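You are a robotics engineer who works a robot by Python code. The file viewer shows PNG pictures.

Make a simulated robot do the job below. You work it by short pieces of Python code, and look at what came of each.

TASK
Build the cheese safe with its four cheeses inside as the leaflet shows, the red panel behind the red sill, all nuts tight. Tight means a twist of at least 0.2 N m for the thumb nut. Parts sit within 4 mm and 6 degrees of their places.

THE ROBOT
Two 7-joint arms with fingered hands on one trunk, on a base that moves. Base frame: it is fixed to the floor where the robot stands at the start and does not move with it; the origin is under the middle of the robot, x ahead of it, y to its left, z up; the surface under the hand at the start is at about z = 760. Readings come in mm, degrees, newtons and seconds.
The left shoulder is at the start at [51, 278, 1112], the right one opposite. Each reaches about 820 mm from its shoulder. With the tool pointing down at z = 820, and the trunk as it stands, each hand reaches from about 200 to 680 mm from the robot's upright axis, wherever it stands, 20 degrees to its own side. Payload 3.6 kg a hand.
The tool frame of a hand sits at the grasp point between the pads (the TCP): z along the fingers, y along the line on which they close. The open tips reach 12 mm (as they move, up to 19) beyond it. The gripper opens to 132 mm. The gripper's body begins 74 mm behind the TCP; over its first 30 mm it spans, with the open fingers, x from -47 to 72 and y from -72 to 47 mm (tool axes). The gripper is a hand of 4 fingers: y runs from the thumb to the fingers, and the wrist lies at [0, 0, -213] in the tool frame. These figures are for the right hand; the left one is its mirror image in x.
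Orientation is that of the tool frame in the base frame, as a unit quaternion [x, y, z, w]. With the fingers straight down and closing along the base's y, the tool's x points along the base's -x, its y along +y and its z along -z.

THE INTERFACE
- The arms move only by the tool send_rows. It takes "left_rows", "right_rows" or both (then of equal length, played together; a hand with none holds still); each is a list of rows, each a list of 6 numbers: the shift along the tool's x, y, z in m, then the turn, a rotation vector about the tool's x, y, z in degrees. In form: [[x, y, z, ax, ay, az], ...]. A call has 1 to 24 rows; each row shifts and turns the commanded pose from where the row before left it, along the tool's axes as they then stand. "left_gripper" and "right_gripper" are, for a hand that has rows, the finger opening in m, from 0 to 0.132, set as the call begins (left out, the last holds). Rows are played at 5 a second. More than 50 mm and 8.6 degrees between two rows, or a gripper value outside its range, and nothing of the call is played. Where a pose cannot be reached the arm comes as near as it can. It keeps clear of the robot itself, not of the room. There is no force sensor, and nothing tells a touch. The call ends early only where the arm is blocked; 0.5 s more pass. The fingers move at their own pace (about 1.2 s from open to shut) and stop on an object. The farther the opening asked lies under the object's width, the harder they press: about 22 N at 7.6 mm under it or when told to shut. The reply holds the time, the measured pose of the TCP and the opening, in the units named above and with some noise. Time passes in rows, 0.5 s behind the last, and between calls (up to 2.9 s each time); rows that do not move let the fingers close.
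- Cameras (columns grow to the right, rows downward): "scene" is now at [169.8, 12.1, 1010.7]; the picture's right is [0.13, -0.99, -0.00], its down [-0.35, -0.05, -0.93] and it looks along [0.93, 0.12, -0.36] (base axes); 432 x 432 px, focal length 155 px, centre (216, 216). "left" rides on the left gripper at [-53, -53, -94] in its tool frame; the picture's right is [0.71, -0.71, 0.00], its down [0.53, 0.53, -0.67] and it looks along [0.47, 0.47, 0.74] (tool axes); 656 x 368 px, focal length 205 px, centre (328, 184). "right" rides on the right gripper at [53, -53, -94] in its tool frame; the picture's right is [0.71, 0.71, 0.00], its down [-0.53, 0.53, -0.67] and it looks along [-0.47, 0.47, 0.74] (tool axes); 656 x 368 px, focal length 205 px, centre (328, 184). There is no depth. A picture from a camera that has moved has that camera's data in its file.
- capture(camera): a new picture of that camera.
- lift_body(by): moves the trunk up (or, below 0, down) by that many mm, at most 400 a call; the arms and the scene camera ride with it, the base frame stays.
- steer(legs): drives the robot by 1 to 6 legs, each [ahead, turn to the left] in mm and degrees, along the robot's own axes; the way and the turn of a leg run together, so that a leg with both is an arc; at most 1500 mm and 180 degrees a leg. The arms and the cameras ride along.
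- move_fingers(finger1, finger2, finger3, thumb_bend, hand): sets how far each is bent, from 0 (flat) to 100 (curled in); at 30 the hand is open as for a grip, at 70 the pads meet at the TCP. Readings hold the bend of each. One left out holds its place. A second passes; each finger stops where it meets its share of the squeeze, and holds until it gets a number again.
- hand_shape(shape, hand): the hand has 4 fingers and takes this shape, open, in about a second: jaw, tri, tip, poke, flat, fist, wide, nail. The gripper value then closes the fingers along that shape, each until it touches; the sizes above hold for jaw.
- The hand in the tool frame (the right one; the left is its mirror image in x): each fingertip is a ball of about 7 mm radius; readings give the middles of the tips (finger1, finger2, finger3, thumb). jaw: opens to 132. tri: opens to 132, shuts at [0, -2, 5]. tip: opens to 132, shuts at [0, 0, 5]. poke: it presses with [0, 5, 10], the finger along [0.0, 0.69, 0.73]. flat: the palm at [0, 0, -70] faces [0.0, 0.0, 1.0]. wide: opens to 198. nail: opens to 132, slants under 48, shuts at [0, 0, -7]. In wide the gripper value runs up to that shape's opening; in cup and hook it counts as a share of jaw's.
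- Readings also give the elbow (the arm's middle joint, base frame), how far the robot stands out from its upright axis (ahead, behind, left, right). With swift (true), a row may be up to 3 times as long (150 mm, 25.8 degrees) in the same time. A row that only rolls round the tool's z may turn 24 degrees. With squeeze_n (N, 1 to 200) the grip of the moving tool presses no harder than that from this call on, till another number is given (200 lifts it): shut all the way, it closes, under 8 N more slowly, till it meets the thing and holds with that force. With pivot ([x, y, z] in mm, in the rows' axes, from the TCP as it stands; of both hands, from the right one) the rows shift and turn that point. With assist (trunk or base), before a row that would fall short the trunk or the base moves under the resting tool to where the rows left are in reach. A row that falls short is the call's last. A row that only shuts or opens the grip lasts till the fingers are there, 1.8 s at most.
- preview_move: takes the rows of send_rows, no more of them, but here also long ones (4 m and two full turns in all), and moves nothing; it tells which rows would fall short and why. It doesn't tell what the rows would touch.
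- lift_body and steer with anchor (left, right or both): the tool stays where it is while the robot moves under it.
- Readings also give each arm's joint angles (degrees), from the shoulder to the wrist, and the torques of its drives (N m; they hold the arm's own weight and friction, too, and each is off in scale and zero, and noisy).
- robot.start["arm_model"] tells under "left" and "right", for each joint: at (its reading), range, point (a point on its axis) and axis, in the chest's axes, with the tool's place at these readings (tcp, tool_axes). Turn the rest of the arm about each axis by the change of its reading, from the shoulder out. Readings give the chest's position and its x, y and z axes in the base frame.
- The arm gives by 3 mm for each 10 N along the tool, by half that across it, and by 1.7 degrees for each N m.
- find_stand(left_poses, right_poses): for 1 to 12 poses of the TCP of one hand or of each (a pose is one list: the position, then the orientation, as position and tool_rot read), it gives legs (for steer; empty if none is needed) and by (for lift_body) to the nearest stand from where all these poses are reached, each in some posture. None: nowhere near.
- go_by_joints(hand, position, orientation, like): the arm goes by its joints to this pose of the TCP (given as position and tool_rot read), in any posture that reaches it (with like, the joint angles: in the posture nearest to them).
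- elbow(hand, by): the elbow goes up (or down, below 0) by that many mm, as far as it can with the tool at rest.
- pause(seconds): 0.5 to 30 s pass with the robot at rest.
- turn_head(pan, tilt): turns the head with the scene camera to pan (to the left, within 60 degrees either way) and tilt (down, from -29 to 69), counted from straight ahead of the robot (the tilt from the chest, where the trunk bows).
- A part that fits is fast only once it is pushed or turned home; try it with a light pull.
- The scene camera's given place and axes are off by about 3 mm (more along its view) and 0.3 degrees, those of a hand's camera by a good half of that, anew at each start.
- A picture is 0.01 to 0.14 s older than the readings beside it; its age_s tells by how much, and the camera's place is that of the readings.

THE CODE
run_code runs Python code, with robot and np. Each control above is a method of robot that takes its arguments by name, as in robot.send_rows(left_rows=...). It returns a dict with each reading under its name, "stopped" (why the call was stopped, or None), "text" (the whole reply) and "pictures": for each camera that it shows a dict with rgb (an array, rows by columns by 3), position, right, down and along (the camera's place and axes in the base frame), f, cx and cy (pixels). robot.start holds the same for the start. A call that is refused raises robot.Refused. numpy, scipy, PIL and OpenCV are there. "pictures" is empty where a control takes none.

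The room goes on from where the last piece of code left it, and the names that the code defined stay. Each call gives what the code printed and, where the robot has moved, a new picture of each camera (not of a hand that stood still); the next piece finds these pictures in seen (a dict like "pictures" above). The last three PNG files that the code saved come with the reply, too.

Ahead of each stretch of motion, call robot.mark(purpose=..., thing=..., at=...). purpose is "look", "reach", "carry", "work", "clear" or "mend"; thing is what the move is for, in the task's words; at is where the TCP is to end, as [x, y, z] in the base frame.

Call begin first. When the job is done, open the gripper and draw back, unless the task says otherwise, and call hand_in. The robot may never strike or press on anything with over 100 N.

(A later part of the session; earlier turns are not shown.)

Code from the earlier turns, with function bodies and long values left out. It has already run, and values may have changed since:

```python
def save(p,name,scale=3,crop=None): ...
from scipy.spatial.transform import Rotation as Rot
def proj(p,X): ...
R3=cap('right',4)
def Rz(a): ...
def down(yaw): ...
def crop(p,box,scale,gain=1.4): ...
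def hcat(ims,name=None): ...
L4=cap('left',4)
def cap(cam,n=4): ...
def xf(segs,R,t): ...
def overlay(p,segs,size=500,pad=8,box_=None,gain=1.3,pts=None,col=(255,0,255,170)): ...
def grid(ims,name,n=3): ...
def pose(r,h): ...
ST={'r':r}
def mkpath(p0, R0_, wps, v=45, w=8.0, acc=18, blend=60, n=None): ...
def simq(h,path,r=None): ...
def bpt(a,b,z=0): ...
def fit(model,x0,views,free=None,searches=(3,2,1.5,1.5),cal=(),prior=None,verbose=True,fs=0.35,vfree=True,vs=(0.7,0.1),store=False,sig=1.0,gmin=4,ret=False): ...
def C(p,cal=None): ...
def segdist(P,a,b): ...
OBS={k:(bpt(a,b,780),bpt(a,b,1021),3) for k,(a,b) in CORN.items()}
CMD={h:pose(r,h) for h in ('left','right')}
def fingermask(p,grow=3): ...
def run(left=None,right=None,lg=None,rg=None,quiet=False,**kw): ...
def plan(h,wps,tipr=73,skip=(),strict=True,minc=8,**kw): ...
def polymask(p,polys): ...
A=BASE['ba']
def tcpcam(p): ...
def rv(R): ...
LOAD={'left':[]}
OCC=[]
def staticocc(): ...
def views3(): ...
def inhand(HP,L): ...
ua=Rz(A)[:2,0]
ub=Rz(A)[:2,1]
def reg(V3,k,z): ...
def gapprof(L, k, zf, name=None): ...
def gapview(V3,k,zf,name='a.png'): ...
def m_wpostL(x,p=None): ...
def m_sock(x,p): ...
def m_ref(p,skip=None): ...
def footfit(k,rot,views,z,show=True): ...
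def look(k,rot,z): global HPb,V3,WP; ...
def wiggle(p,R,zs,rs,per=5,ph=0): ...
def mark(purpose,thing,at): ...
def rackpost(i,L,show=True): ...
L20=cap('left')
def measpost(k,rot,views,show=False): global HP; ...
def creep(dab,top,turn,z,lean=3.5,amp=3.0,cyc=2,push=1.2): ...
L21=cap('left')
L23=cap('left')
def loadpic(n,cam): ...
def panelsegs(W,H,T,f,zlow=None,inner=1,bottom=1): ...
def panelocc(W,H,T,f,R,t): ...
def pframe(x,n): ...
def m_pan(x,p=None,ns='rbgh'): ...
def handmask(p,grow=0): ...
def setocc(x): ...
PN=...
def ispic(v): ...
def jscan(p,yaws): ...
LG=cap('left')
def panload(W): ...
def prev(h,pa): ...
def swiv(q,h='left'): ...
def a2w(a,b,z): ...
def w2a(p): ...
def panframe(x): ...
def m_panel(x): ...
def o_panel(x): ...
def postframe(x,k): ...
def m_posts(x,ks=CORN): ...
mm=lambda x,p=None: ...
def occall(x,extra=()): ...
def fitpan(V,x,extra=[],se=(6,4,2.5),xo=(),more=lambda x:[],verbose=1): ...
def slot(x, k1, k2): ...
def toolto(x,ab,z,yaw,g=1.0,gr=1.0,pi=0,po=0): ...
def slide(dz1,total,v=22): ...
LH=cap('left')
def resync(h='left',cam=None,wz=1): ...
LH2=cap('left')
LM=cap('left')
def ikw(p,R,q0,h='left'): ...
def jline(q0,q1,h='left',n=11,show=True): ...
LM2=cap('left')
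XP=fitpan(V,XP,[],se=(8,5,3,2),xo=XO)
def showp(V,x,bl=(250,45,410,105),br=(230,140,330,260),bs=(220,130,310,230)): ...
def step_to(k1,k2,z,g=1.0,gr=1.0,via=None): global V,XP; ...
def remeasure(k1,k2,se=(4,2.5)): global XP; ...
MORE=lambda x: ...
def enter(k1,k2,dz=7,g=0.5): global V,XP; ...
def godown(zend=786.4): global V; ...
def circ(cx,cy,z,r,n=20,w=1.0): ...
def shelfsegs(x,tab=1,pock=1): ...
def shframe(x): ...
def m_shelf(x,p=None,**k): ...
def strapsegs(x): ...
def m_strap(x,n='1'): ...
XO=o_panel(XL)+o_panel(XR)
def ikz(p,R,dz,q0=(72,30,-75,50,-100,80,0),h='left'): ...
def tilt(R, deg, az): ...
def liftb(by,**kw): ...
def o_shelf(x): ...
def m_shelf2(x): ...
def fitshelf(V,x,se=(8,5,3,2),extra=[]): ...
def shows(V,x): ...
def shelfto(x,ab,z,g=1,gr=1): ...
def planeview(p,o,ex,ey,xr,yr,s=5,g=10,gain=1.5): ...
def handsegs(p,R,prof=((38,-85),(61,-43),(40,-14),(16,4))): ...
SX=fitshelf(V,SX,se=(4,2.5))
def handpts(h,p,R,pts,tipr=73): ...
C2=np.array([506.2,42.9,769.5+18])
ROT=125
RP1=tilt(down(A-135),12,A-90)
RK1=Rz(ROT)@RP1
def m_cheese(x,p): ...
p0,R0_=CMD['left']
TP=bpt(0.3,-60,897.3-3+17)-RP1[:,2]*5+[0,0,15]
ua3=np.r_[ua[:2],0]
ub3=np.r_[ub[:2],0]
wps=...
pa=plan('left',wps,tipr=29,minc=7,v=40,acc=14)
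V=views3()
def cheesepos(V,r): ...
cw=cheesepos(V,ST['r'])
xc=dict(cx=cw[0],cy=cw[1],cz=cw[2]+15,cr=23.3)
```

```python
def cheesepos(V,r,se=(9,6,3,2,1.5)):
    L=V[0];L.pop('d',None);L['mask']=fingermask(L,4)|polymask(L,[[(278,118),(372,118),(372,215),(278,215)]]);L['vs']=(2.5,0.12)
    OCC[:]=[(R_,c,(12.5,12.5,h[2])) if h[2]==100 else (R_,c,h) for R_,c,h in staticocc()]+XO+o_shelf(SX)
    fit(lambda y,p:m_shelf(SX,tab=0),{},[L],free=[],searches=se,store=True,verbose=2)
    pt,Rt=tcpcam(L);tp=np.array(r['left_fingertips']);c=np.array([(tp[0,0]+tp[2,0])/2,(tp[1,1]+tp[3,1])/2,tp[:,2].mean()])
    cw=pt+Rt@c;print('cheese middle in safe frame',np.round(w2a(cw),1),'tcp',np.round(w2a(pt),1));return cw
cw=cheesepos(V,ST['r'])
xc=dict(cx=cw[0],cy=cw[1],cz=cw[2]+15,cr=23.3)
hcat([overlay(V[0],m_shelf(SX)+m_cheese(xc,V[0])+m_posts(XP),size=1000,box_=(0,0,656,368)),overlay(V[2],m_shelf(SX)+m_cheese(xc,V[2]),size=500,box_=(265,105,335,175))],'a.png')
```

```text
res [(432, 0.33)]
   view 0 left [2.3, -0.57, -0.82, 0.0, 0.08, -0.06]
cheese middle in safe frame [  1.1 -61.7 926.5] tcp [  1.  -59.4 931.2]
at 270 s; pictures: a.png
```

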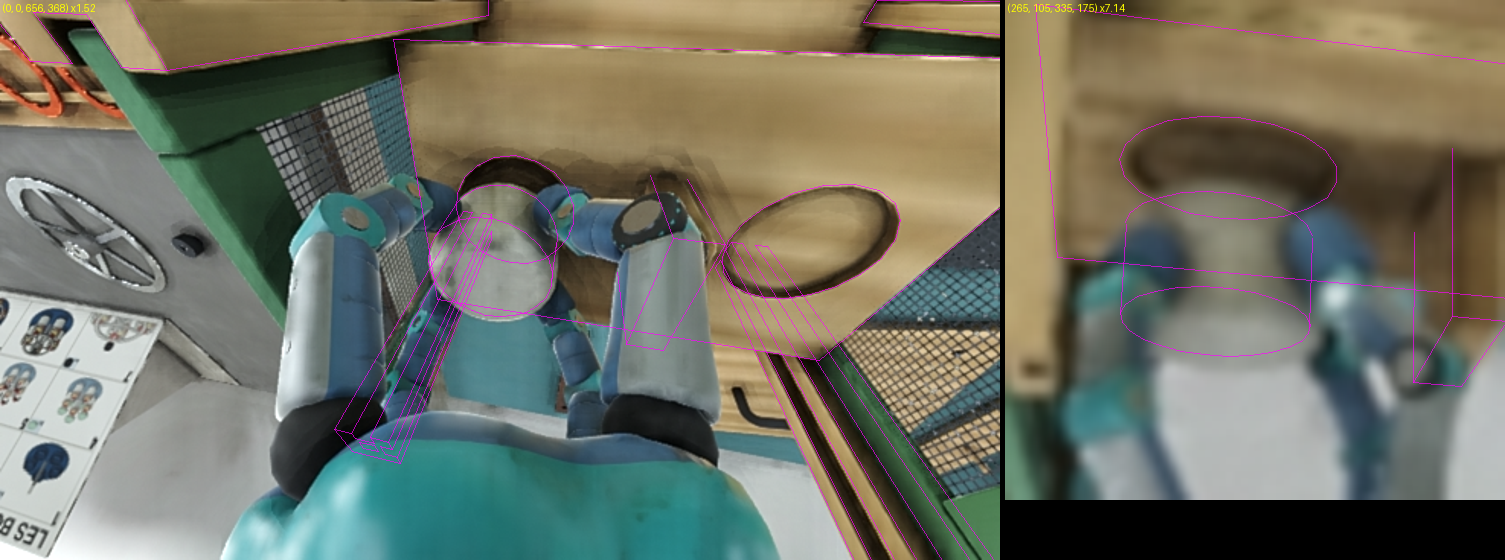

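```python
p0,R0_=CMD['left']
d=bpt(0.3,-59.7,0)-np.r_[cw[:2],0]
run(mkpath(p0,R0_,[(p0+d*.9-[0,0,6],None,6,3),(p0+d*.9-[0,0,16],None,5)],acc=5))
V=views3();cw=cheesepos(V,ST['r'])
mark('clear','round cheese',np.r_[CMD['left'][0][:2],1025])
r=run([CMD['left']],lg=58)
V2=views3()
hcat([crop(V[0],(230,60,430,240),3.5),crop(V2[0],(230,60,430,240),3.5)],'a.png')
hcat([crop(V[2],(265,105,335,175),8),crop(V2[2],(265,105,335,175),8)],'b.png')
```

```text
t=271.4 left pos [ 618.2 -384.   917.5] yaw -115.34 err [0.5 1.4 2.3] [-0.11, 0.14, 0.2] gap 43.2 stopped None
   q [75.4, 30.3, -103.5, 84.4, -108.4, 46.8, -88.5] elbow [657.3, -111.0, 1293.1] chest [182.1, -174.7, 1346.7] tq [14.31, 3.54, 6.15, 1.1, -0.22, -0.04, 0.05]

  res [(437, 0.29)]
   view 0 left [1.95, -0.38, -0.09, 0.04, -0.01, -0.02]
cheese middle in safe frame [  0.  -58.3 911.1] tcp [ -0.1 -56.  915.8]
t=272.5 left pos [ 617.9 -384.9  916.2] yaw -115.24 err [0.2 0.5 1. ] [-0.05, 0.05, 0.3] gap 58.2 stopped None
   q [75.3, 30.1, -103.6, 84.1, -108.4, 46.7, -88.7] elbow [657.0, -110.6, 1291.7] chest [182.1, -174.7, 1346.7] tq [14.12, 3.48, 6.3, 1.12, -0.25, -0.04, 0.02]
at 273 s; pictures: scene, left, a.png, b.png
```

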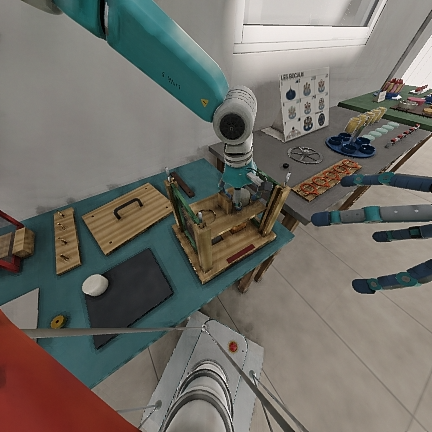

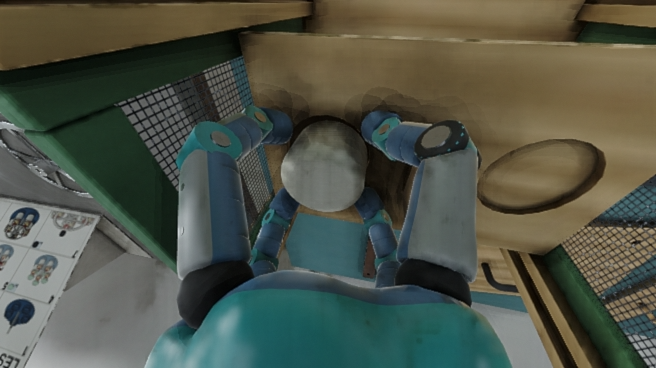

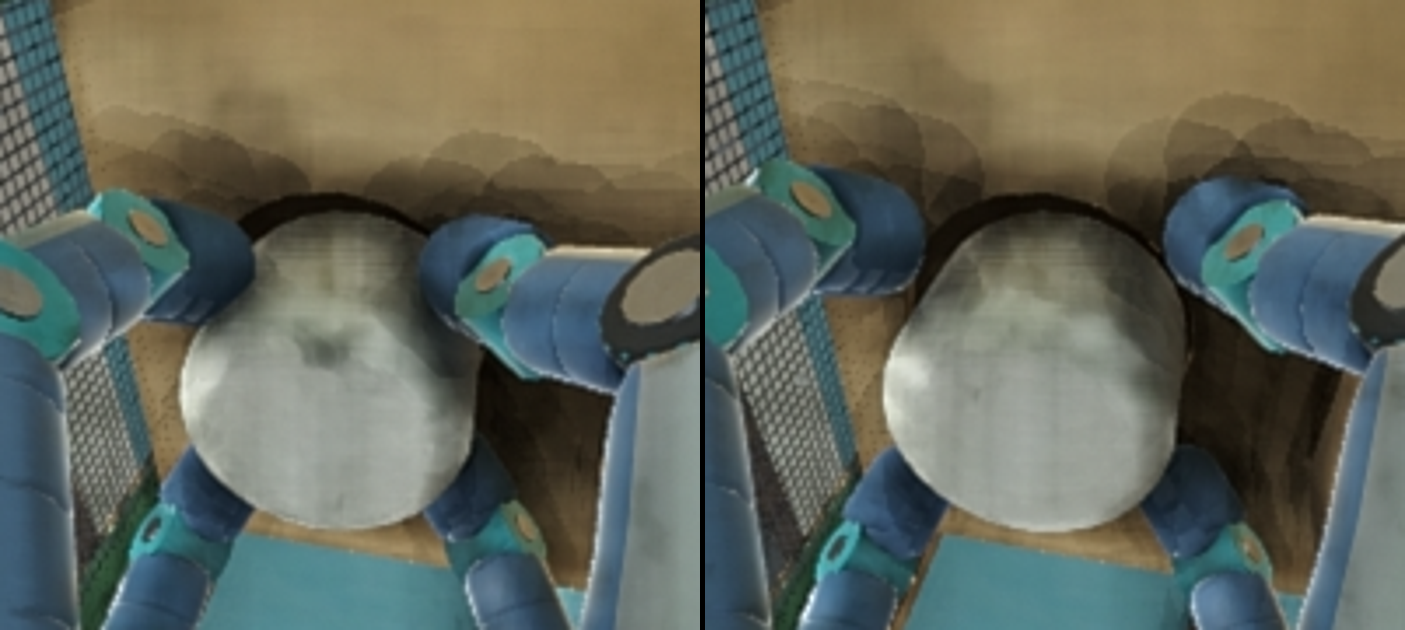

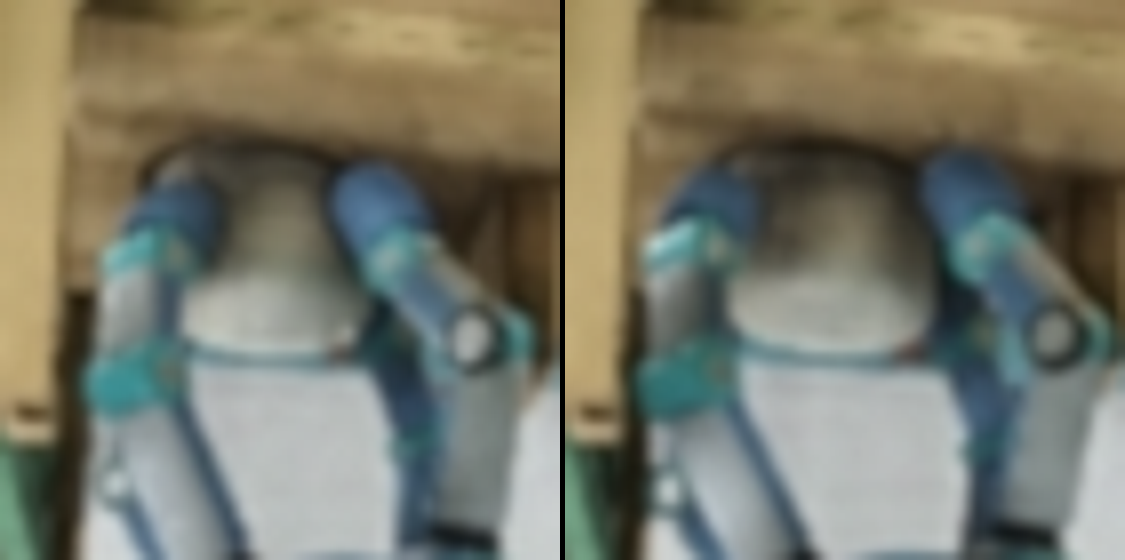

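```python
LOAD['left']=[]
OBS['ch1']=(bpt(0,-59,903),bpt(0,-59,904),22)
RP2=tilt(down(A-135),12,A+90)
p0,R0_=CMD['left'];G=C2-RP2[:,2]*5+[0,0,40]
wps=[(p0+[0,0,28],None,14,5),(np.r_[p0[:2]+ub[:2]*12,1028],None,28,35),(bpt(0,130,1028),down(A-135),None,40),(bpt(35,240,965),None,None,60),(np.r_[G[:2]+[10,-14],880],RP2,None,40),(G,None,25)]
pa=plan('left',wps,tipr=36,minc=5,skip=('ch1',))
mark('reach','round cheese',G)
run(pa[:4],quiet=True);r=run(pa[4:],lg=66)
LC1=cap('left');LC1['mask']=fingermask(LC1,4)
x=dict(cx=C2[0],cy=C2[1],cz=801,cr=23.5)
overlay(LC1,m_cheese(x,LC1),size=800,pad=30).save('a.png');print(tcpcam(LC1)[0],G)
```

```text
left 19 rows; ik err 0.2 end q [  50.6   63.2 -125.4  121.5 -146.    49.9  -71.5] elbow [ 667.4  114.6 1262.3] near {'BR': (35, 'finger', 1), 'FR': (34, 'finger', 0), 'postBR': (20, 'finger', 0), 'postFR': (19, 'finger', 0), 'g2': (9, 'finger', 1), 'g2r': (9, 'finger', 0), 'g2m950': (13, 'finger', 0), 'g2m935': (14, 'finger', 0), 'g2m920': (18, 'tip', 0), 'tab': (8, 'finger', 0), 'tab2': (14, 'finger', 0), 'g1': (26, 'tip', 9), 'BL': (30, 'finger', 9), 'g1r': (37, 'tip', 9)}
t=277.3 left pos [505.5  43.1 833.2] yaw -115.22 err [-1.   1.2  0.8] [0.24, 0.07, 0.31] gap 66.0 stopped None
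   q [48.4, 64.9, -122.3, 122.6, -145.4, 51.7, -73.7] elbow [661.9, 125.5, 1261.0] chest [181.0, -174.5, 1345.8] tq [6.62, 5.87, 2.84, 4.09, -0.04, 0.11, 0.01]
[505.3  41.8 832.2] [506.5  41.9 832.4]
at 277 s; pictures: scene, left, a.png
```

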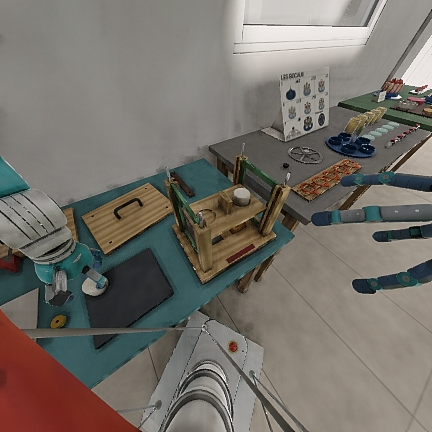

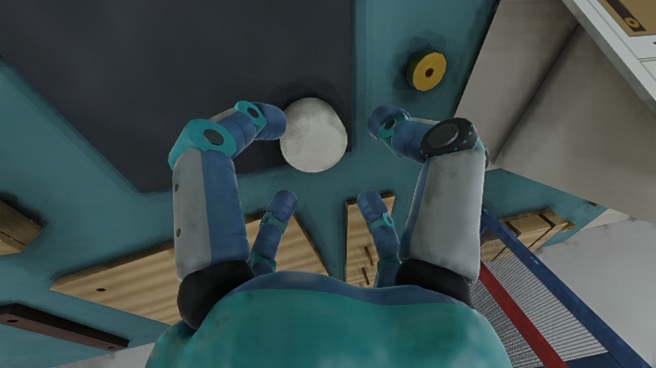

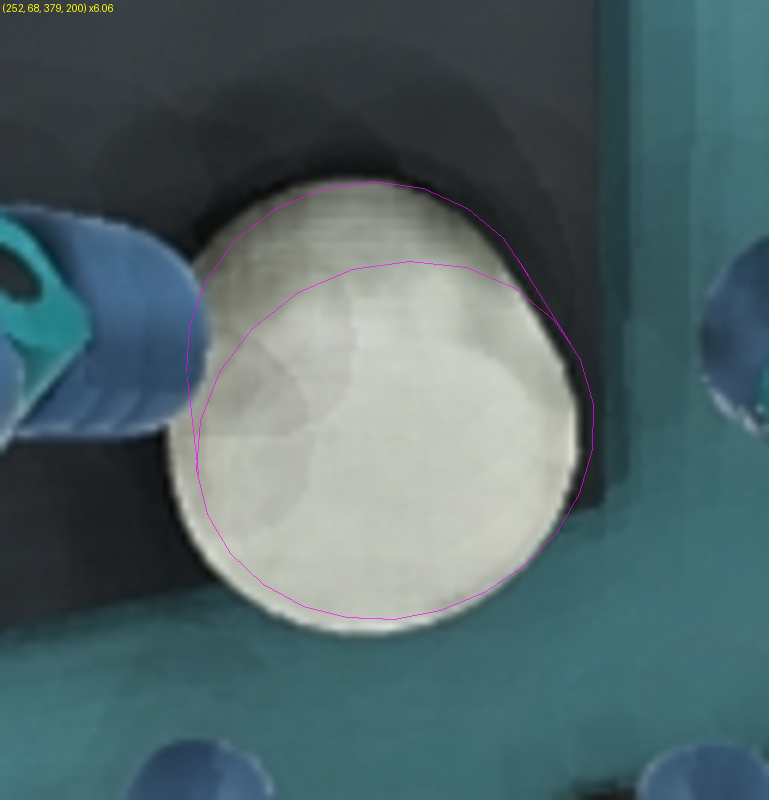

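```python
LN1=LC1
p0,R0_=CMD['left']
tgt=p0+[1.2,0.1,-40.5]-ub3*2.2+ua3*0.3
mark('reach','round cheese',tgt)
run(mkpath(p0,R0_,[(tgt,None,16)],acc=10),quiet=True)
r=run([CMD['left']],lg=30,squeeze_n=10)
print(r['left_fingertips'],r['left_bend'])
LN2=cap('left');print(tcpcam(LN2)[0]);assert 40<r['left_finger_gap']<48
p0,R0_=CMD['left'];LOAD['left']=[(0,0,7,24)]
TP=bpt(0.3,59.6,897.3-3+17)-RP2[:,2]*5+[0,0,15]
wps=[(p0+[0,0,20],None,14,0),(np.r_[p0[:2]+[10,-14],880],None,None,40),(bpt(35,240,970),None,None,60),(bpt(0,140,1032),None,None,40),(np.r_[TP[:2]-ub[:2]*14,1032],None,None,30),(TP-ub3*4+[0,0,40],None,22,15),(TP,None,14)]
pa=plan('left',wps,tipr=29,minc=7,v=40,acc=14)
mark('carry','round cheese',TP-[0,0,15])
r=run(pa)
V=views3();cw=cheesepos(V,r)
xc=dict(cx=cw[0],cy=cw[1],cz=cw[2]+15,cr=23.3)
hcat([overlay(V[0],m_shelf(SX)+m_cheese(xc,V[0]),size=1000,box_=(0,0,656,368)),overlay(V[2],m_shelf(SX)+m_cheese(xc,V[2]),size=500,box_=(325,105,395,175))],'a.png')
```

```text
t=279.8 left pos [506.7  41.1 793.2] yaw -115.22 err [-2.   1.1  1.3] [0.24, 0.07, 0.31] gap 45.1 stopped None
   q [44.8, 59.6, -121.2, 113.4, -145.1, 48.1, -74.4] elbow [652.9, 114.3, 1227.6] chest [180.9, -174.5, 1345.8] tq [6.23, 5.47, 2.82, 3.45, -0.03, 0.13, 0.01]
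[[-28.1, 0.3, 4.7], [-0.3, 27.5, 5.3], [28.0, 0.3, 4.1], [-0.2, -27.3, 5.3]] [58.0, 57.0, 58.0, 57.0]
[508.5  41.3 790.4]
left 20 rows; ik err 0.3 end q [  76.8   34.5 -105.    92.4  -90.9   64.2  -95.6] elbow [ 668.9  -93.8 1307.9] near {'BL': (31, 'finger', 9), 'g1': (10, 'finger', 19), 'g1r': (12, 'finger', 19), 'g1m950': (15, 'finger', 19), 'tab': (11, 'finger', 19), 'FL': (38, 'finger', 19), 'postFL': (23, 'finger', 19), 'postBL': (23, 'finger', 19), 'g1m935': (20, 'finger', 19), 'tab2': (21, 'finger', 19), 'g1m920': (23, 'tip', 19)}
t=284.2 left pos [ 580.1 -274.9  934.3] yaw -115.22 err [-0.9  0.7  3.1] [0.24, 0.07, 0.31] gap 44.4 stopped None
   q [76.3, 35.1, -104.0, 93.2, -91.4, 65.2, -95.1] elbow [668.6, -91.1, 1308.7] chest [182.2, -174.9, 1346.1] tq [13.56, 3.52, 6.15, 1.28, -0.14, 0.12, 0.02]

  res [(336, 0.27)]
   view 0 left [1.24, -1.6, -1.07, 0.01, 0.05, -0.11]
cheese middle in safe frame [  0.5  60.9 927.4] tcp [  0.4  59.8 932.2]
at 284 s; pictures: scene, left, a.png
```

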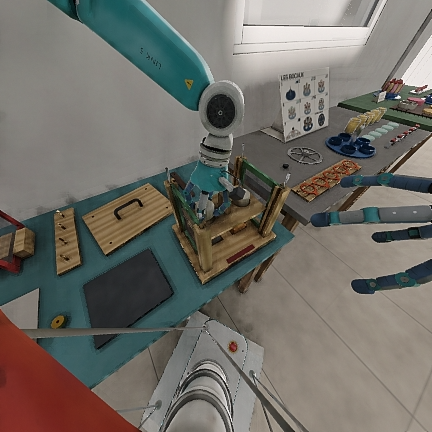

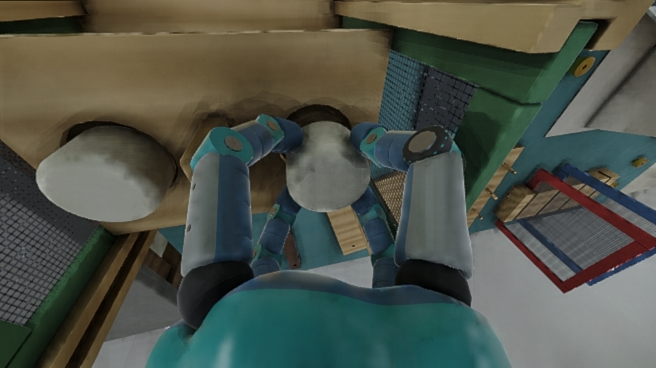

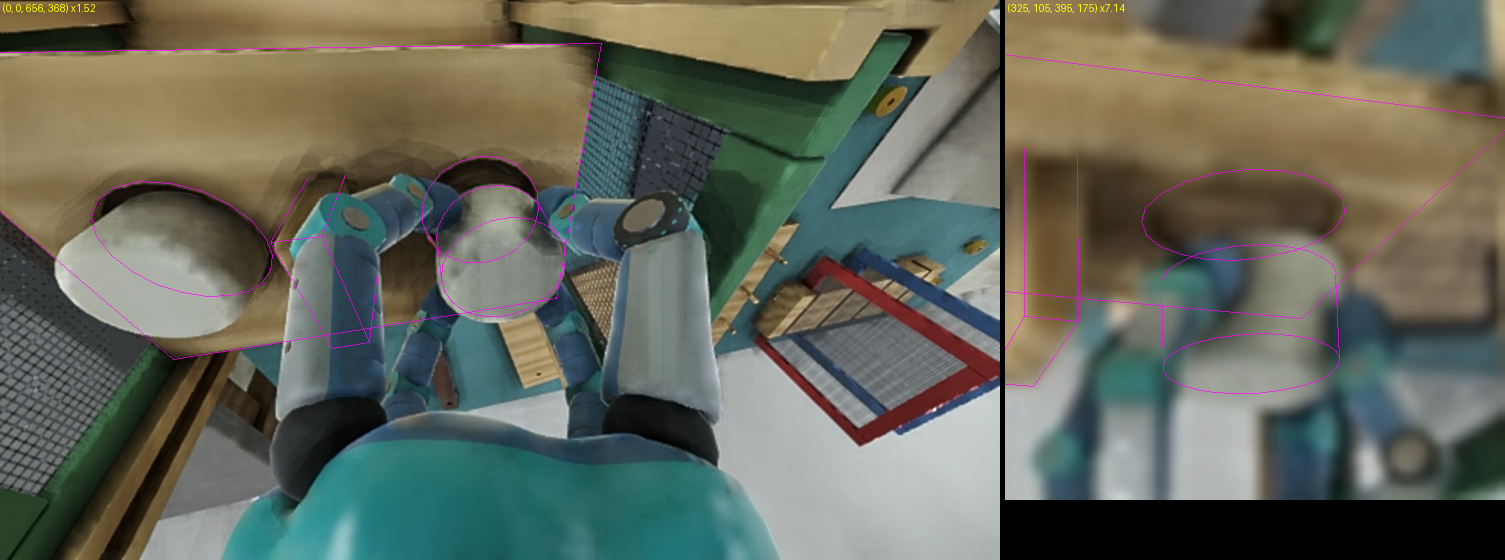

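```python
p0,R0_=CMD['left']
d=(bpt(0.3,59.6,0)-np.r_[cw[:2],0])*0.6
run(mkpath(p0,R0_,[(p0+d-[0,0,6],None,6,3),(p0+d-[0,0,16.5],None,5)],acc=5))
V=views3();cw=cheesepos(V,ST['r'])
mark('clear','round cheese',np.r_[CMD['left'][0][:2],1025])
r=run([CMD['left']],lg=58)
V2=views3()
hcat([crop(V[0],(230,60,430,240),3.5),crop(V2[0],(230,60,430,240),3.5)],'a.png')
hcat([crop(V[2],(325,105,395,175),8),crop(V2[2],(325,105,395,175),8)],'b.png')
crop(LH,(270,225,400,300),8).save('c.png')
```

```text
t=285.6 left pos [ 579.3 -274.9  916.7] yaw -115.23 err [-1.9  1.4  2. ] [0.14, 0.01, 0.31] gap 44.4 stopped None
   q [74.7, 33.6, -104.5, 90.8, -92.4, 64.2, -95.7] elbow [665.6, -95.7, 1294.8] chest [181.9, -174.8, 1346.1] tq [12.9, 3.7, 5.51, 1.41, -0.03, 0.1, 0.01]

  res [(309, 0.27)]
   view 0 left [0.94, -0.87, -0.04, -0.03, 0.0, -0.16]
cheese middle in safe frame [  0.7  60.5 911. ] tcp [ -0.   59.8 915.2]
t=286.8 left pos [ 580.  -275.4  915.1] yaw -115.22 err [-1.2  0.9  0.4] [0.24, 0.07, 0.31] gap 58.0 stopped None
   q [74.6, 33.5, -104.5, 90.6, -92.4, 64.2, -95.8] elbow [665.6, -95.7, 1294.8] chest [182.2, -174.9, 1346.0] tq [13.62, 3.11, 6.05, 1.23, -0.09, 0.16, 0.0]
at 287 s; pictures: scene, left, a.png, b.png, c.png
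```

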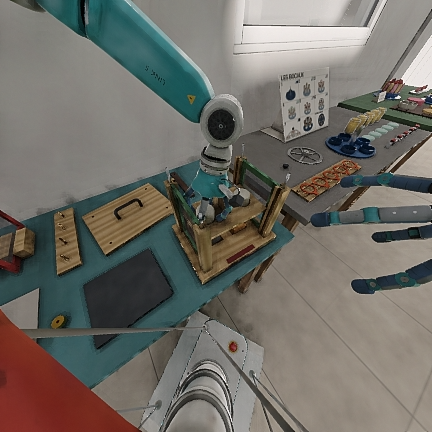

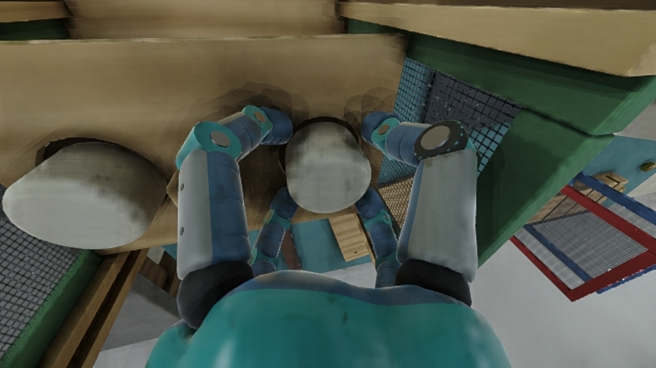

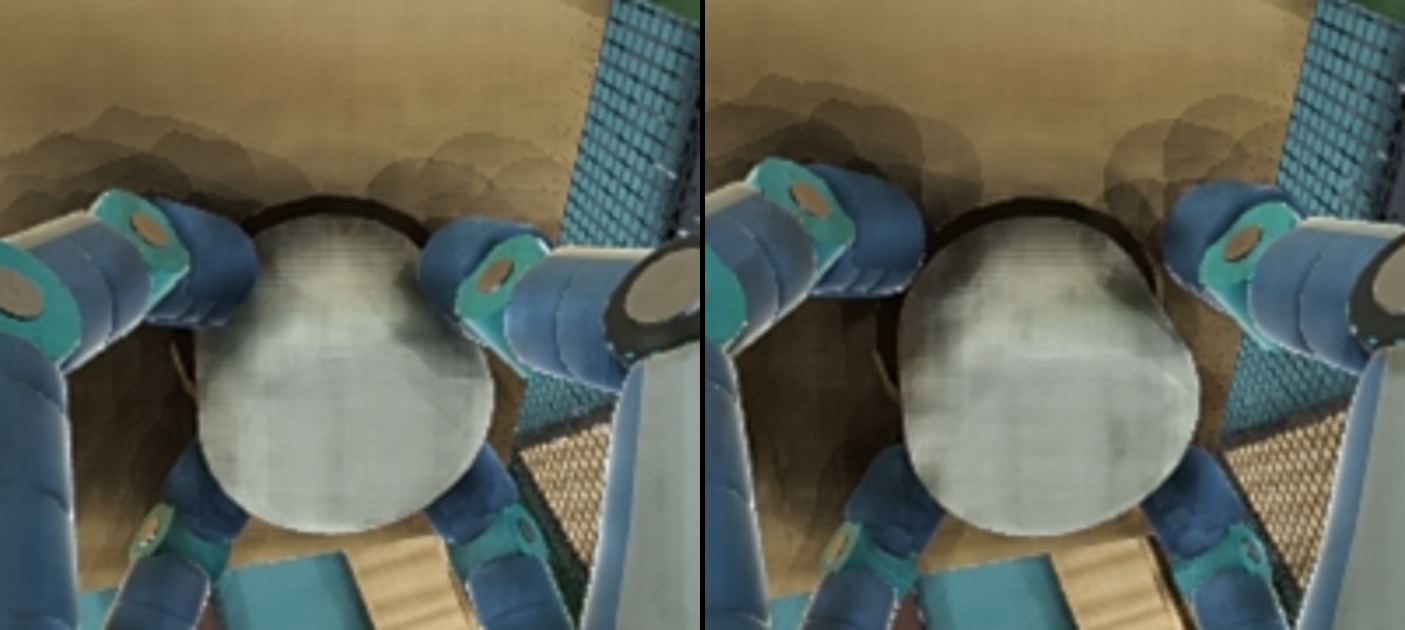

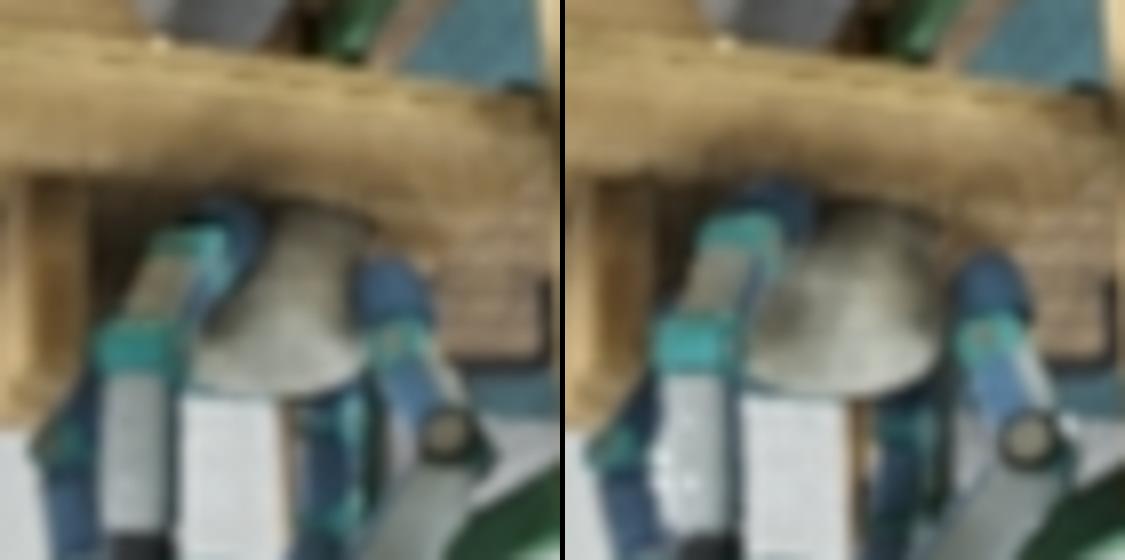

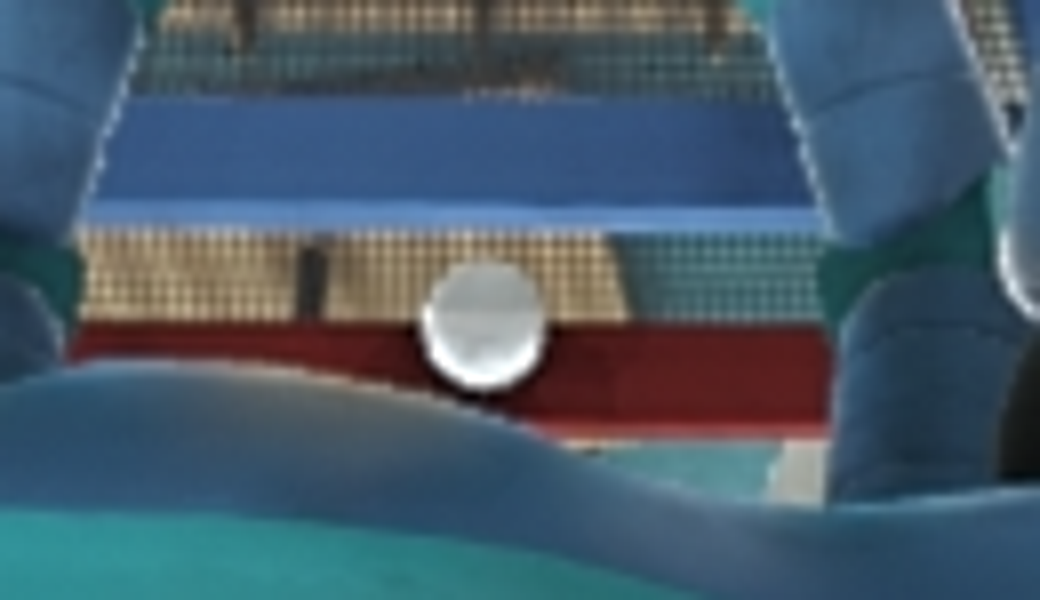

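```python
Rr,tr=pframe(PN,'r')
kc=tr+Rr@[0,14,-10]
vs_=[LH,LH2,LM,LM2,L20,L21,L23,L4,R3,LG,V2[0],LN1]
ims=[]
for q in vs_:
    pc=C(q)
    if (kc-pc['position'])@pc['along']<20:continue
    u,v=proj(pc,kc)
    if not(0<u<q['rgb'].shape[1] and 0<v<q['rgb'].shape[0]):continue
    hw=int(45*pc['f']/((kc-pc['position'])@pc['along']))+4
    im=overlay(q,xf(panelsegs(203.3,195,7.1,17),Rr,tr),size=400,box_=(int(u-hw),int(v-hw),int(u+hw),int(v+hw)),pts=[kc],gain=1.7);ims.append(im);print(np.round(pc['position']),round(u),round(v))
grid(ims,'a.png',4)
```

```text
[ 590.  585. 1084.] 331 266
[ 595.  590. 1049.] 325 294
[ 849.   56. 1275.] 123 88
[ 843.  -57. 1294.] 122 132
[ 650.  112. 1097.] 366 238
[ 813.  178. 1098.] 239 212
[ 877.  206. 1102.] 292 236
[ 700. -250. 1406.] 310 220
[ 301.  -78. 1387.] 333 223
[ 517. -318. 1008.] 615 273
at 287 s; pictures: a.png
```

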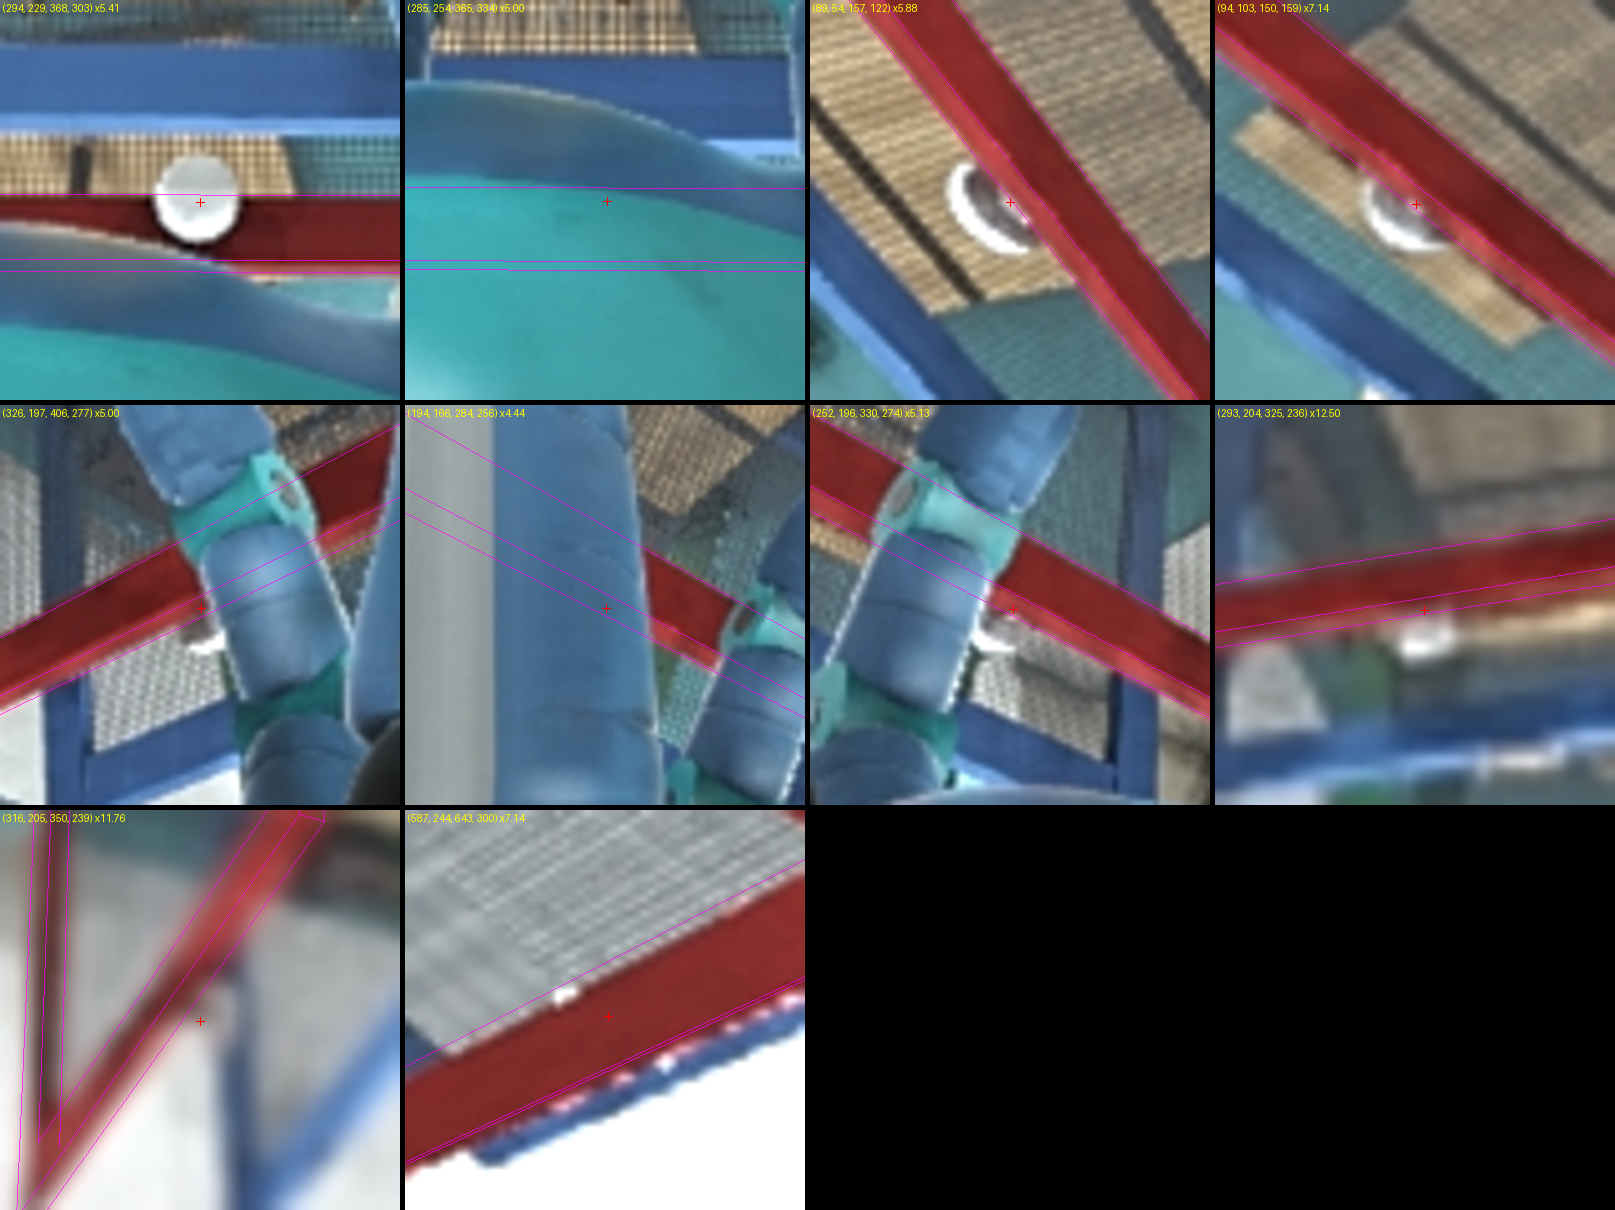

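```python
OBS['ch2']=(bpt(0,60,903),bpt(0,60,904),22);LOAD['left']=[]
eu=Rr[:,0]
p0,R0_=CMD['left']
pe=bpt(10,60,1070);Re=down(-100)
wps=[(p0+[0,0,28],None,14,5),(np.r_[p0[:2]-ub[:2]*12,1020],None,28,30),(pe,Re)]
pa1=plan('left',wps,tipr=36,minc=5,skip=('ch2',))
qs=simq('left',pa1)[-1][0]
for w0 in (37,-37):
    G=np.r_[(tr+eu*w0)[:2],1000.]
    for lk in ([-25,65,25,90,-105,85,-110],[-10,68,5,90,-105,85,-110],[-40,65,45,90,-105,85,-120]):
        q1,e=ikw(G,down(-23.4),lk);print(w0,q1,round(e,1),swiv(q1))
G=np.r_[(tr+eu*37)[:2],1000.];q1,e=ikw(G,down(-23.4),[-25,65,25,90,-105,85,-110])
path=jline(qs,q1,n=13)
```

```text
left 10 rows; ik err 0.2 end q [ 88.6  52.4 -97.9 116.5 -92.2  65.8 -71.1] elbow [ 691.   -27.6 1402.2] near {'FL': (35, 'finger', 1), 'BL': (34, 'finger', 0), 'g1': (8, 'finger', 1), 'postFL': (20, 'finger', 0), 'postBL': (19, 'finger', 0), 'g1r': (8, 'finger', 0), 'g1m950': (13, 'finger', 1), 'g1m935': (13, 'finger', 0), 'g1m920': (17, 'tip', 0), 'tab': (9, 'finger', 0), 'tab2': (14, 'finger', 0)}
37 [ -38.3   63.1   34.6   81.5 -107.4   83.7 -109.3] 0.1 (-9, array([ 444.,  329., 1256.]), 493)
37 [ -42.    67.3   31.2   81.3 -101.8   78.4 -107.9] 0.2 (-1, array([ 448.,  335., 1280.]), 493)
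37 [ -37.4   62.1   35.4   81.5 -108.6   84.9 -109.7] 0.0 (-10, array([ 444.,  327., 1251.]), 493)
-37 [ -50.4   55.3   39.7  100.7 -109.1   83.1 -101.3] 0.2 (-6, array([ 378.,  342., 1260.]), 428)
-37 [ -55.    60.1   37.1  100.5 -104.6   76.9  -99.4] 0.3 (2, array([ 384.,  349., 1289.]), 429)
-37 [ -48.4   53.4   40.9  100.8 -111.    85.7 -102.2] 0.0 (-9, array([ 376.,  338., 1248.]), 428)
[ 590. -271. 1070.] tilt 0.5 foot [ 590. -271.  880.] elbow [ 691.  -28. 1402.]
[ 588. -288. 1062.] tilt 6.9 foot [ 571. -303.  873.] elbow [ 696.   -9. 1358.]
[ 598. -295. 1055.] tilt 12.9 foot [ 568. -325.  869.] elbow [ 694.   16. 1317.]
[ 620. -292. 1045.] tilt 17.7 foot [ 581. -335.  864.] elbow [ 686.   44. 1280.]
[ 649. -274. 1032.] tilt 21.3 foot [ 607. -329.  855.] elbow [ 672.   76. 1247.]
[ 682. -241. 1015.] tilt 23.3 foot [ 642. -304.  841.] elbow [ 653.  110. 1221.]
[ 715. -191.  996.] tilt 23.9 foot [ 679. -259.  822.] elbow [ 629.  146. 1202.]
[ 743. -125.  976.] tilt 22.9 foot [ 714. -193.  801.] elbow [ 601.  182. 1191.]
[763. -45. 959.] tilt 20.5 foot [ 742. -108.  781.] elbow [ 571.  217. 1188.]
[772.  45. 950.] tilt 16.8 foot [758.  -8. 768.] elbow [ 539.  250. 1193.]
[769. 143. 952.] tilt 12.0 foot [762. 104. 766.] elbow [ 507.  281. 1206.]
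[755. 241. 968.] tilt 6.3 foot [753. 220. 779.] elbow [ 475.  307. 1226.]
[ 732.  335. 1000.] tilt 0.5 foot [732. 335. 810.] elbow [ 445.  328. 1253.]
at 287 s; pictures: scene
```

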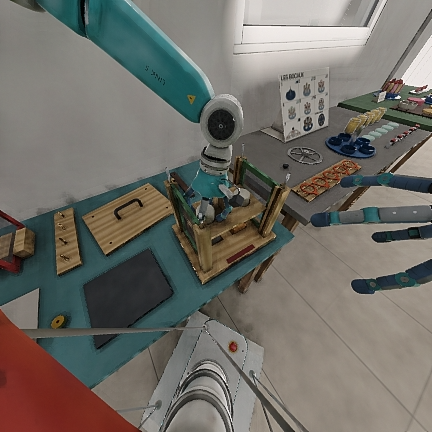

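```python
pe=np.array([720,-20,1030.]);Re=down(-60)
wps=[(p0+[0,0,28],None,14,5),(np.r_[p0[:2]-ub[:2]*12,1032],None,28,35),(bpt(5,150,1040),down(-110),None,50),(pe,Re)]
pa1=plan('left',wps,tipr=36,minc=5,skip=('ch2',))
qs=simq('left',pa1)[-1][0];print(swiv(qs))
G=np.r_[(tr+eu*37)[:2],1020.];q1,e=ikw(G,down(-23.4),[-25,65,25,90,-105,85,-110])
path=jline(qs,q1,n=9)
for p_,R_ in path:
    P_,rad,nm=handpts('left',p_,R_,None,25);print({k:round((segdist(P_,*OBS[k][:2])-rad-OBS[k][2]).min()) for k in ('red','BL','leaftop')},end=' ')
```

```text
left 16 rows; ik err 0.3 end q [  76.9   93.9 -108.7  118.1  -94.1   52.5  -73.6] elbow [ 638.1  193.9 1420. ] near {'FL': (35, 'finger', 1), 'BL': (28, 'tip', 8), 'g1': (9, 'finger', 1), 'postFL': (20, 'finger', 0), 'postBL': (19, 'finger', 0), 'g1r': (8, 'finger', 0), 'g1m950': (13, 'finger', 0), 'g1m935': (14, 'finger', 0), 'g1m920': (17, 'tip', 0), 'tab': (9, 'finger', 0), 'tab2': (14, 'finger', 0)}
(33, array([ 637.,  195., 1423.]), 359)
[ 720.  -20. 1030.] tilt 0.5 foot [720. -20. 840.] elbow [ 638.  194. 1420.]
[ 737.  -41. 1021.] tilt 1.3 foot [741. -43. 831.] elbow [ 647.  189. 1390.]
[ 751.  -54. 1011.] tilt 2.7 foot [754. -62. 821.] elbow [ 647.  192. 1356.]
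[ 764.  -52. 1001.] tilt 4.6 foot [766. -67. 812.] elbow [ 638.  203. 1320.]
[778. -28. 993.] tilt 6.2 foot [778. -48. 804.] elbow [ 617.  222. 1287.]
[789.  25. 985.] tilt 7.0 foot [789.   2. 797.] elbow [ 587.  247. 1262.]
[791. 107. 982.] tilt 6.4 foot [790.  86. 793.] elbow [ 546.  276. 1248.]
[774. 214. 991.] tilt 4.1 foot [774. 201. 801.] elbow [ 498.  305. 1247.]
[ 732.  335. 1020.] tilt 0.5 foot [732. 335. 830.] elbow [ 444.  331. 1263.]
{'red': 284, 'BL': 138, 'leaftop': 249} {'red': 303, 'BL': 126, 'leaftop': 275} {'red': 316, 'BL': 121, 'leaftop': 293} {'red': 315, 'BL': 129, 'leaftop': 300} {'red': 295, 'BL': 154, 'leaftop': 294} {'red': 250, 'BL': 200, 'leaftop': 274} {'red': 179, 'BL': 268, 'leaftop': 245} {'red': 90, 'BL': 359, 'leaftop': 222} {'red': 46, 'BL': 465, 'leaftop': 217}
at 287 s; pictures: scene
```

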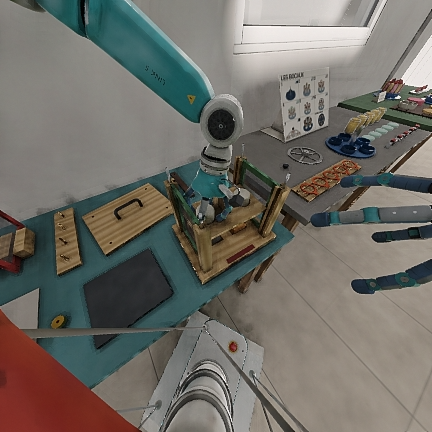

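```python
run(pa1[:5],quiet=True)
G=np.r_[(tr+eu*37)[:2],1025.];RG=down(-23.45)
mark('reach','red panel',G)
r=run(pa1[5:],lg=31,squeeze_n=200)
qs=np.array(r['left_joint angles']);q1,e=ikw(G,RG,[-25,65,25,90,-105,85,-110]);path=jline(qs,q1,n=9,show=False)
cl=min((segdist(handpts('left',p_,R_,None,25)[0],*OBS[k][:2])-handpts('left',p_,R_,None,25)[1]-OBS[k][2]).min() for p_,R_ in path for k in ('red','BL','leaftop'));print(cl);assert cl>35
def gbj(p,R,q,h='left'):
    r=robot.go_by_joints(hand=h,position=list(map(float,p)),orientation=Rot.from_matrix(R).as_quat().tolist(),like=list(map(float,q)));ST['r']=r;CMD[h]=(np.array(p,float),R)
    print('gbj',r['stopped'],r[h+'_joint angles'],r[h+'_elbow'],r['clock'],'err',np.round(pose(r,h)[0]-p,1),rv(pose(r,h)[1]@R.T));return r
r=gbj(G,RG,q1)
LR=cap('left');LR['mask']=fingermask(LR,4)
setocc(PN);del OCC[8:16]
x=fit(lambda x,p:m_pan(x,p,'r'),PN,[LR],free=['xr','yr','ar','z'],searches=(6,4,2,1.5),vfree=False,prior={'z':1,'ar':.5})
overlay(LR,m_pan(x,None,'rb'),size=1300,box_=(90,0,560,260),gain=1.7).save('a.png')
print(tcpcam(LR)[0])
```

```text
t=290.9 left pos [ 719.2  -17.8 1031.6] yaw -60.10 err [-0.8  2.2  1.6] [-0.14, 0.21, -0.1] gap 30.6 stopped None
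   q [74.9, 94.8, -106.0, 118.3, -93.6, 53.3, -74.7] elbow [631.9, 200.5, 1417.4] chest [182.2, -174.8, 1345.1] tq [7.06, 4.78, 5.91, 0.54, -0.2, -0.04, -0.01]
51.16124038594107
gbj None [-40.3, 64.1, 38.4, 83.4, -106.1, 86.4, -108.5] [442.9, 332.0, 1263.9] 295.6 err [-0.  -0.4  0.2] [-0.  -0.1  0.3]
xr=698.09(0.20), yr=322.51(0.15), ar=21.45(0.11), z=962.35(0.33)
  res [(475, 0.18)]
[ 733.5  335.7 1024.7]
at 296 s; pictures: scene, left, a.png
```

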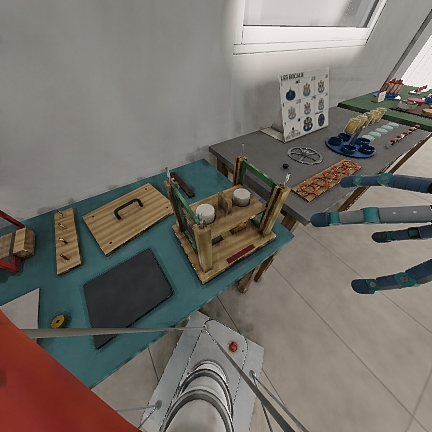

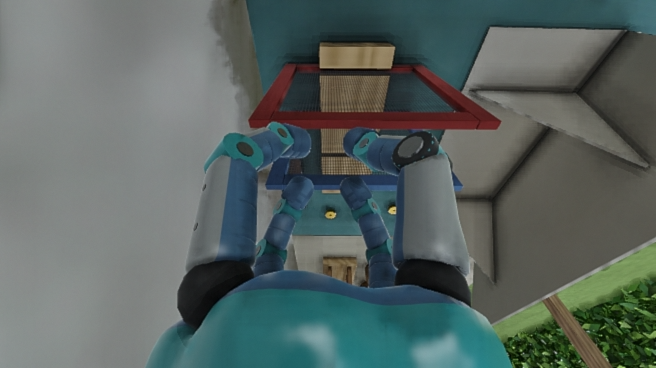

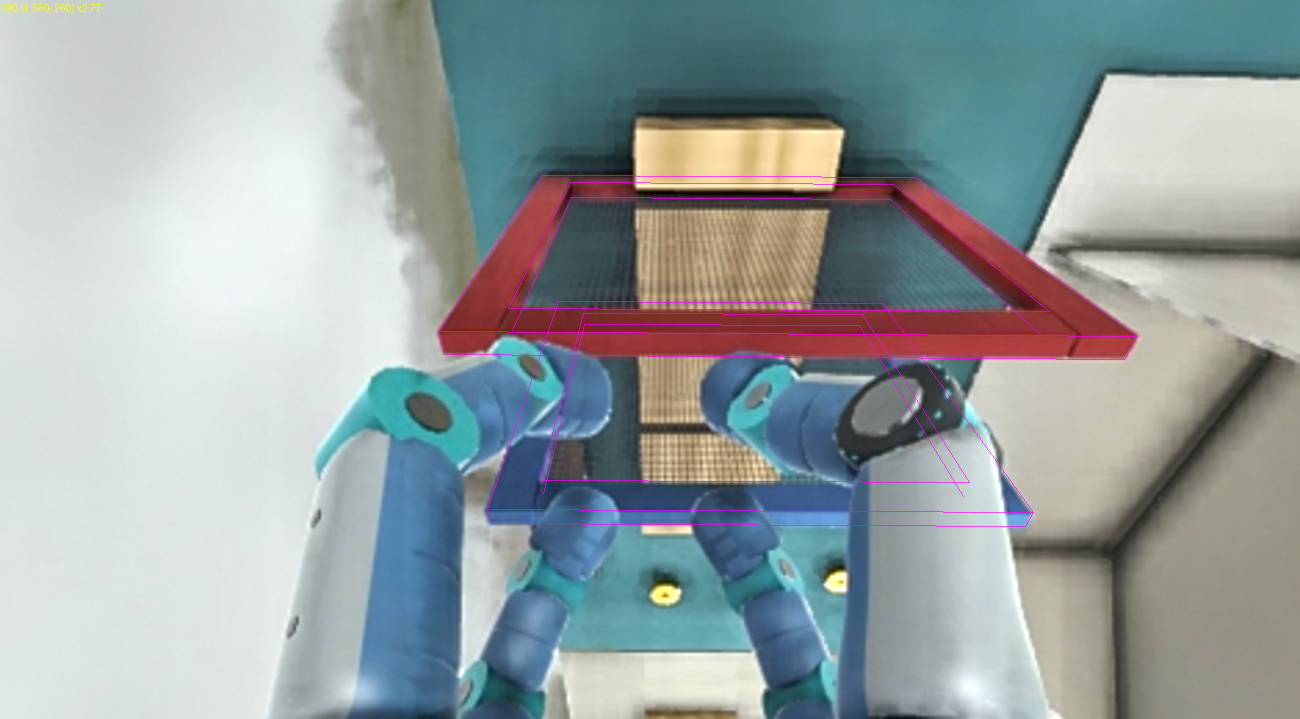

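```python
p0,R0_=CMD['left'];tgt=p0+[-0.9,0.4,-68.4]
mark('reach','red panel',tgt)
run(mkpath(p0,R0_,[(np.r_[tgt[:2],980],None,24,10),(tgt,None,12)]),quiet=True)
r=run([(tgt,R0_)],lg=6)
print(r['left_fingertips'],r['left_bend'])
LR2=cap('left');save(LR2,'a.png',2)
```

```text
t=298.1 left pos [730.2 336.2 956.6] yaw -23.32 err [-0.9  0.3  0. ] [0.2, -0.16, 0.13] gap 14.2 stopped None
   q [-34.6, 60.9, 28.9, 77.4, -109.8, 79.1, -110.9] elbow [451.1, 320.1, 1235.2] chest [179.9, -174.6, 1348.0] tq [-1.46, 11.5, 6.65, 2.73, -0.11, 0.03, 0.09]
[[-11.6, 0.3, 4.3], [-0.2, 11.1, 4.4], [10.7, 0.5, 4.1], [-0.3, -11.2, 3.7]] [68.0, 68.0, 68.0, 66.0]
at 298 s; pictures: scene, left, a.png
```

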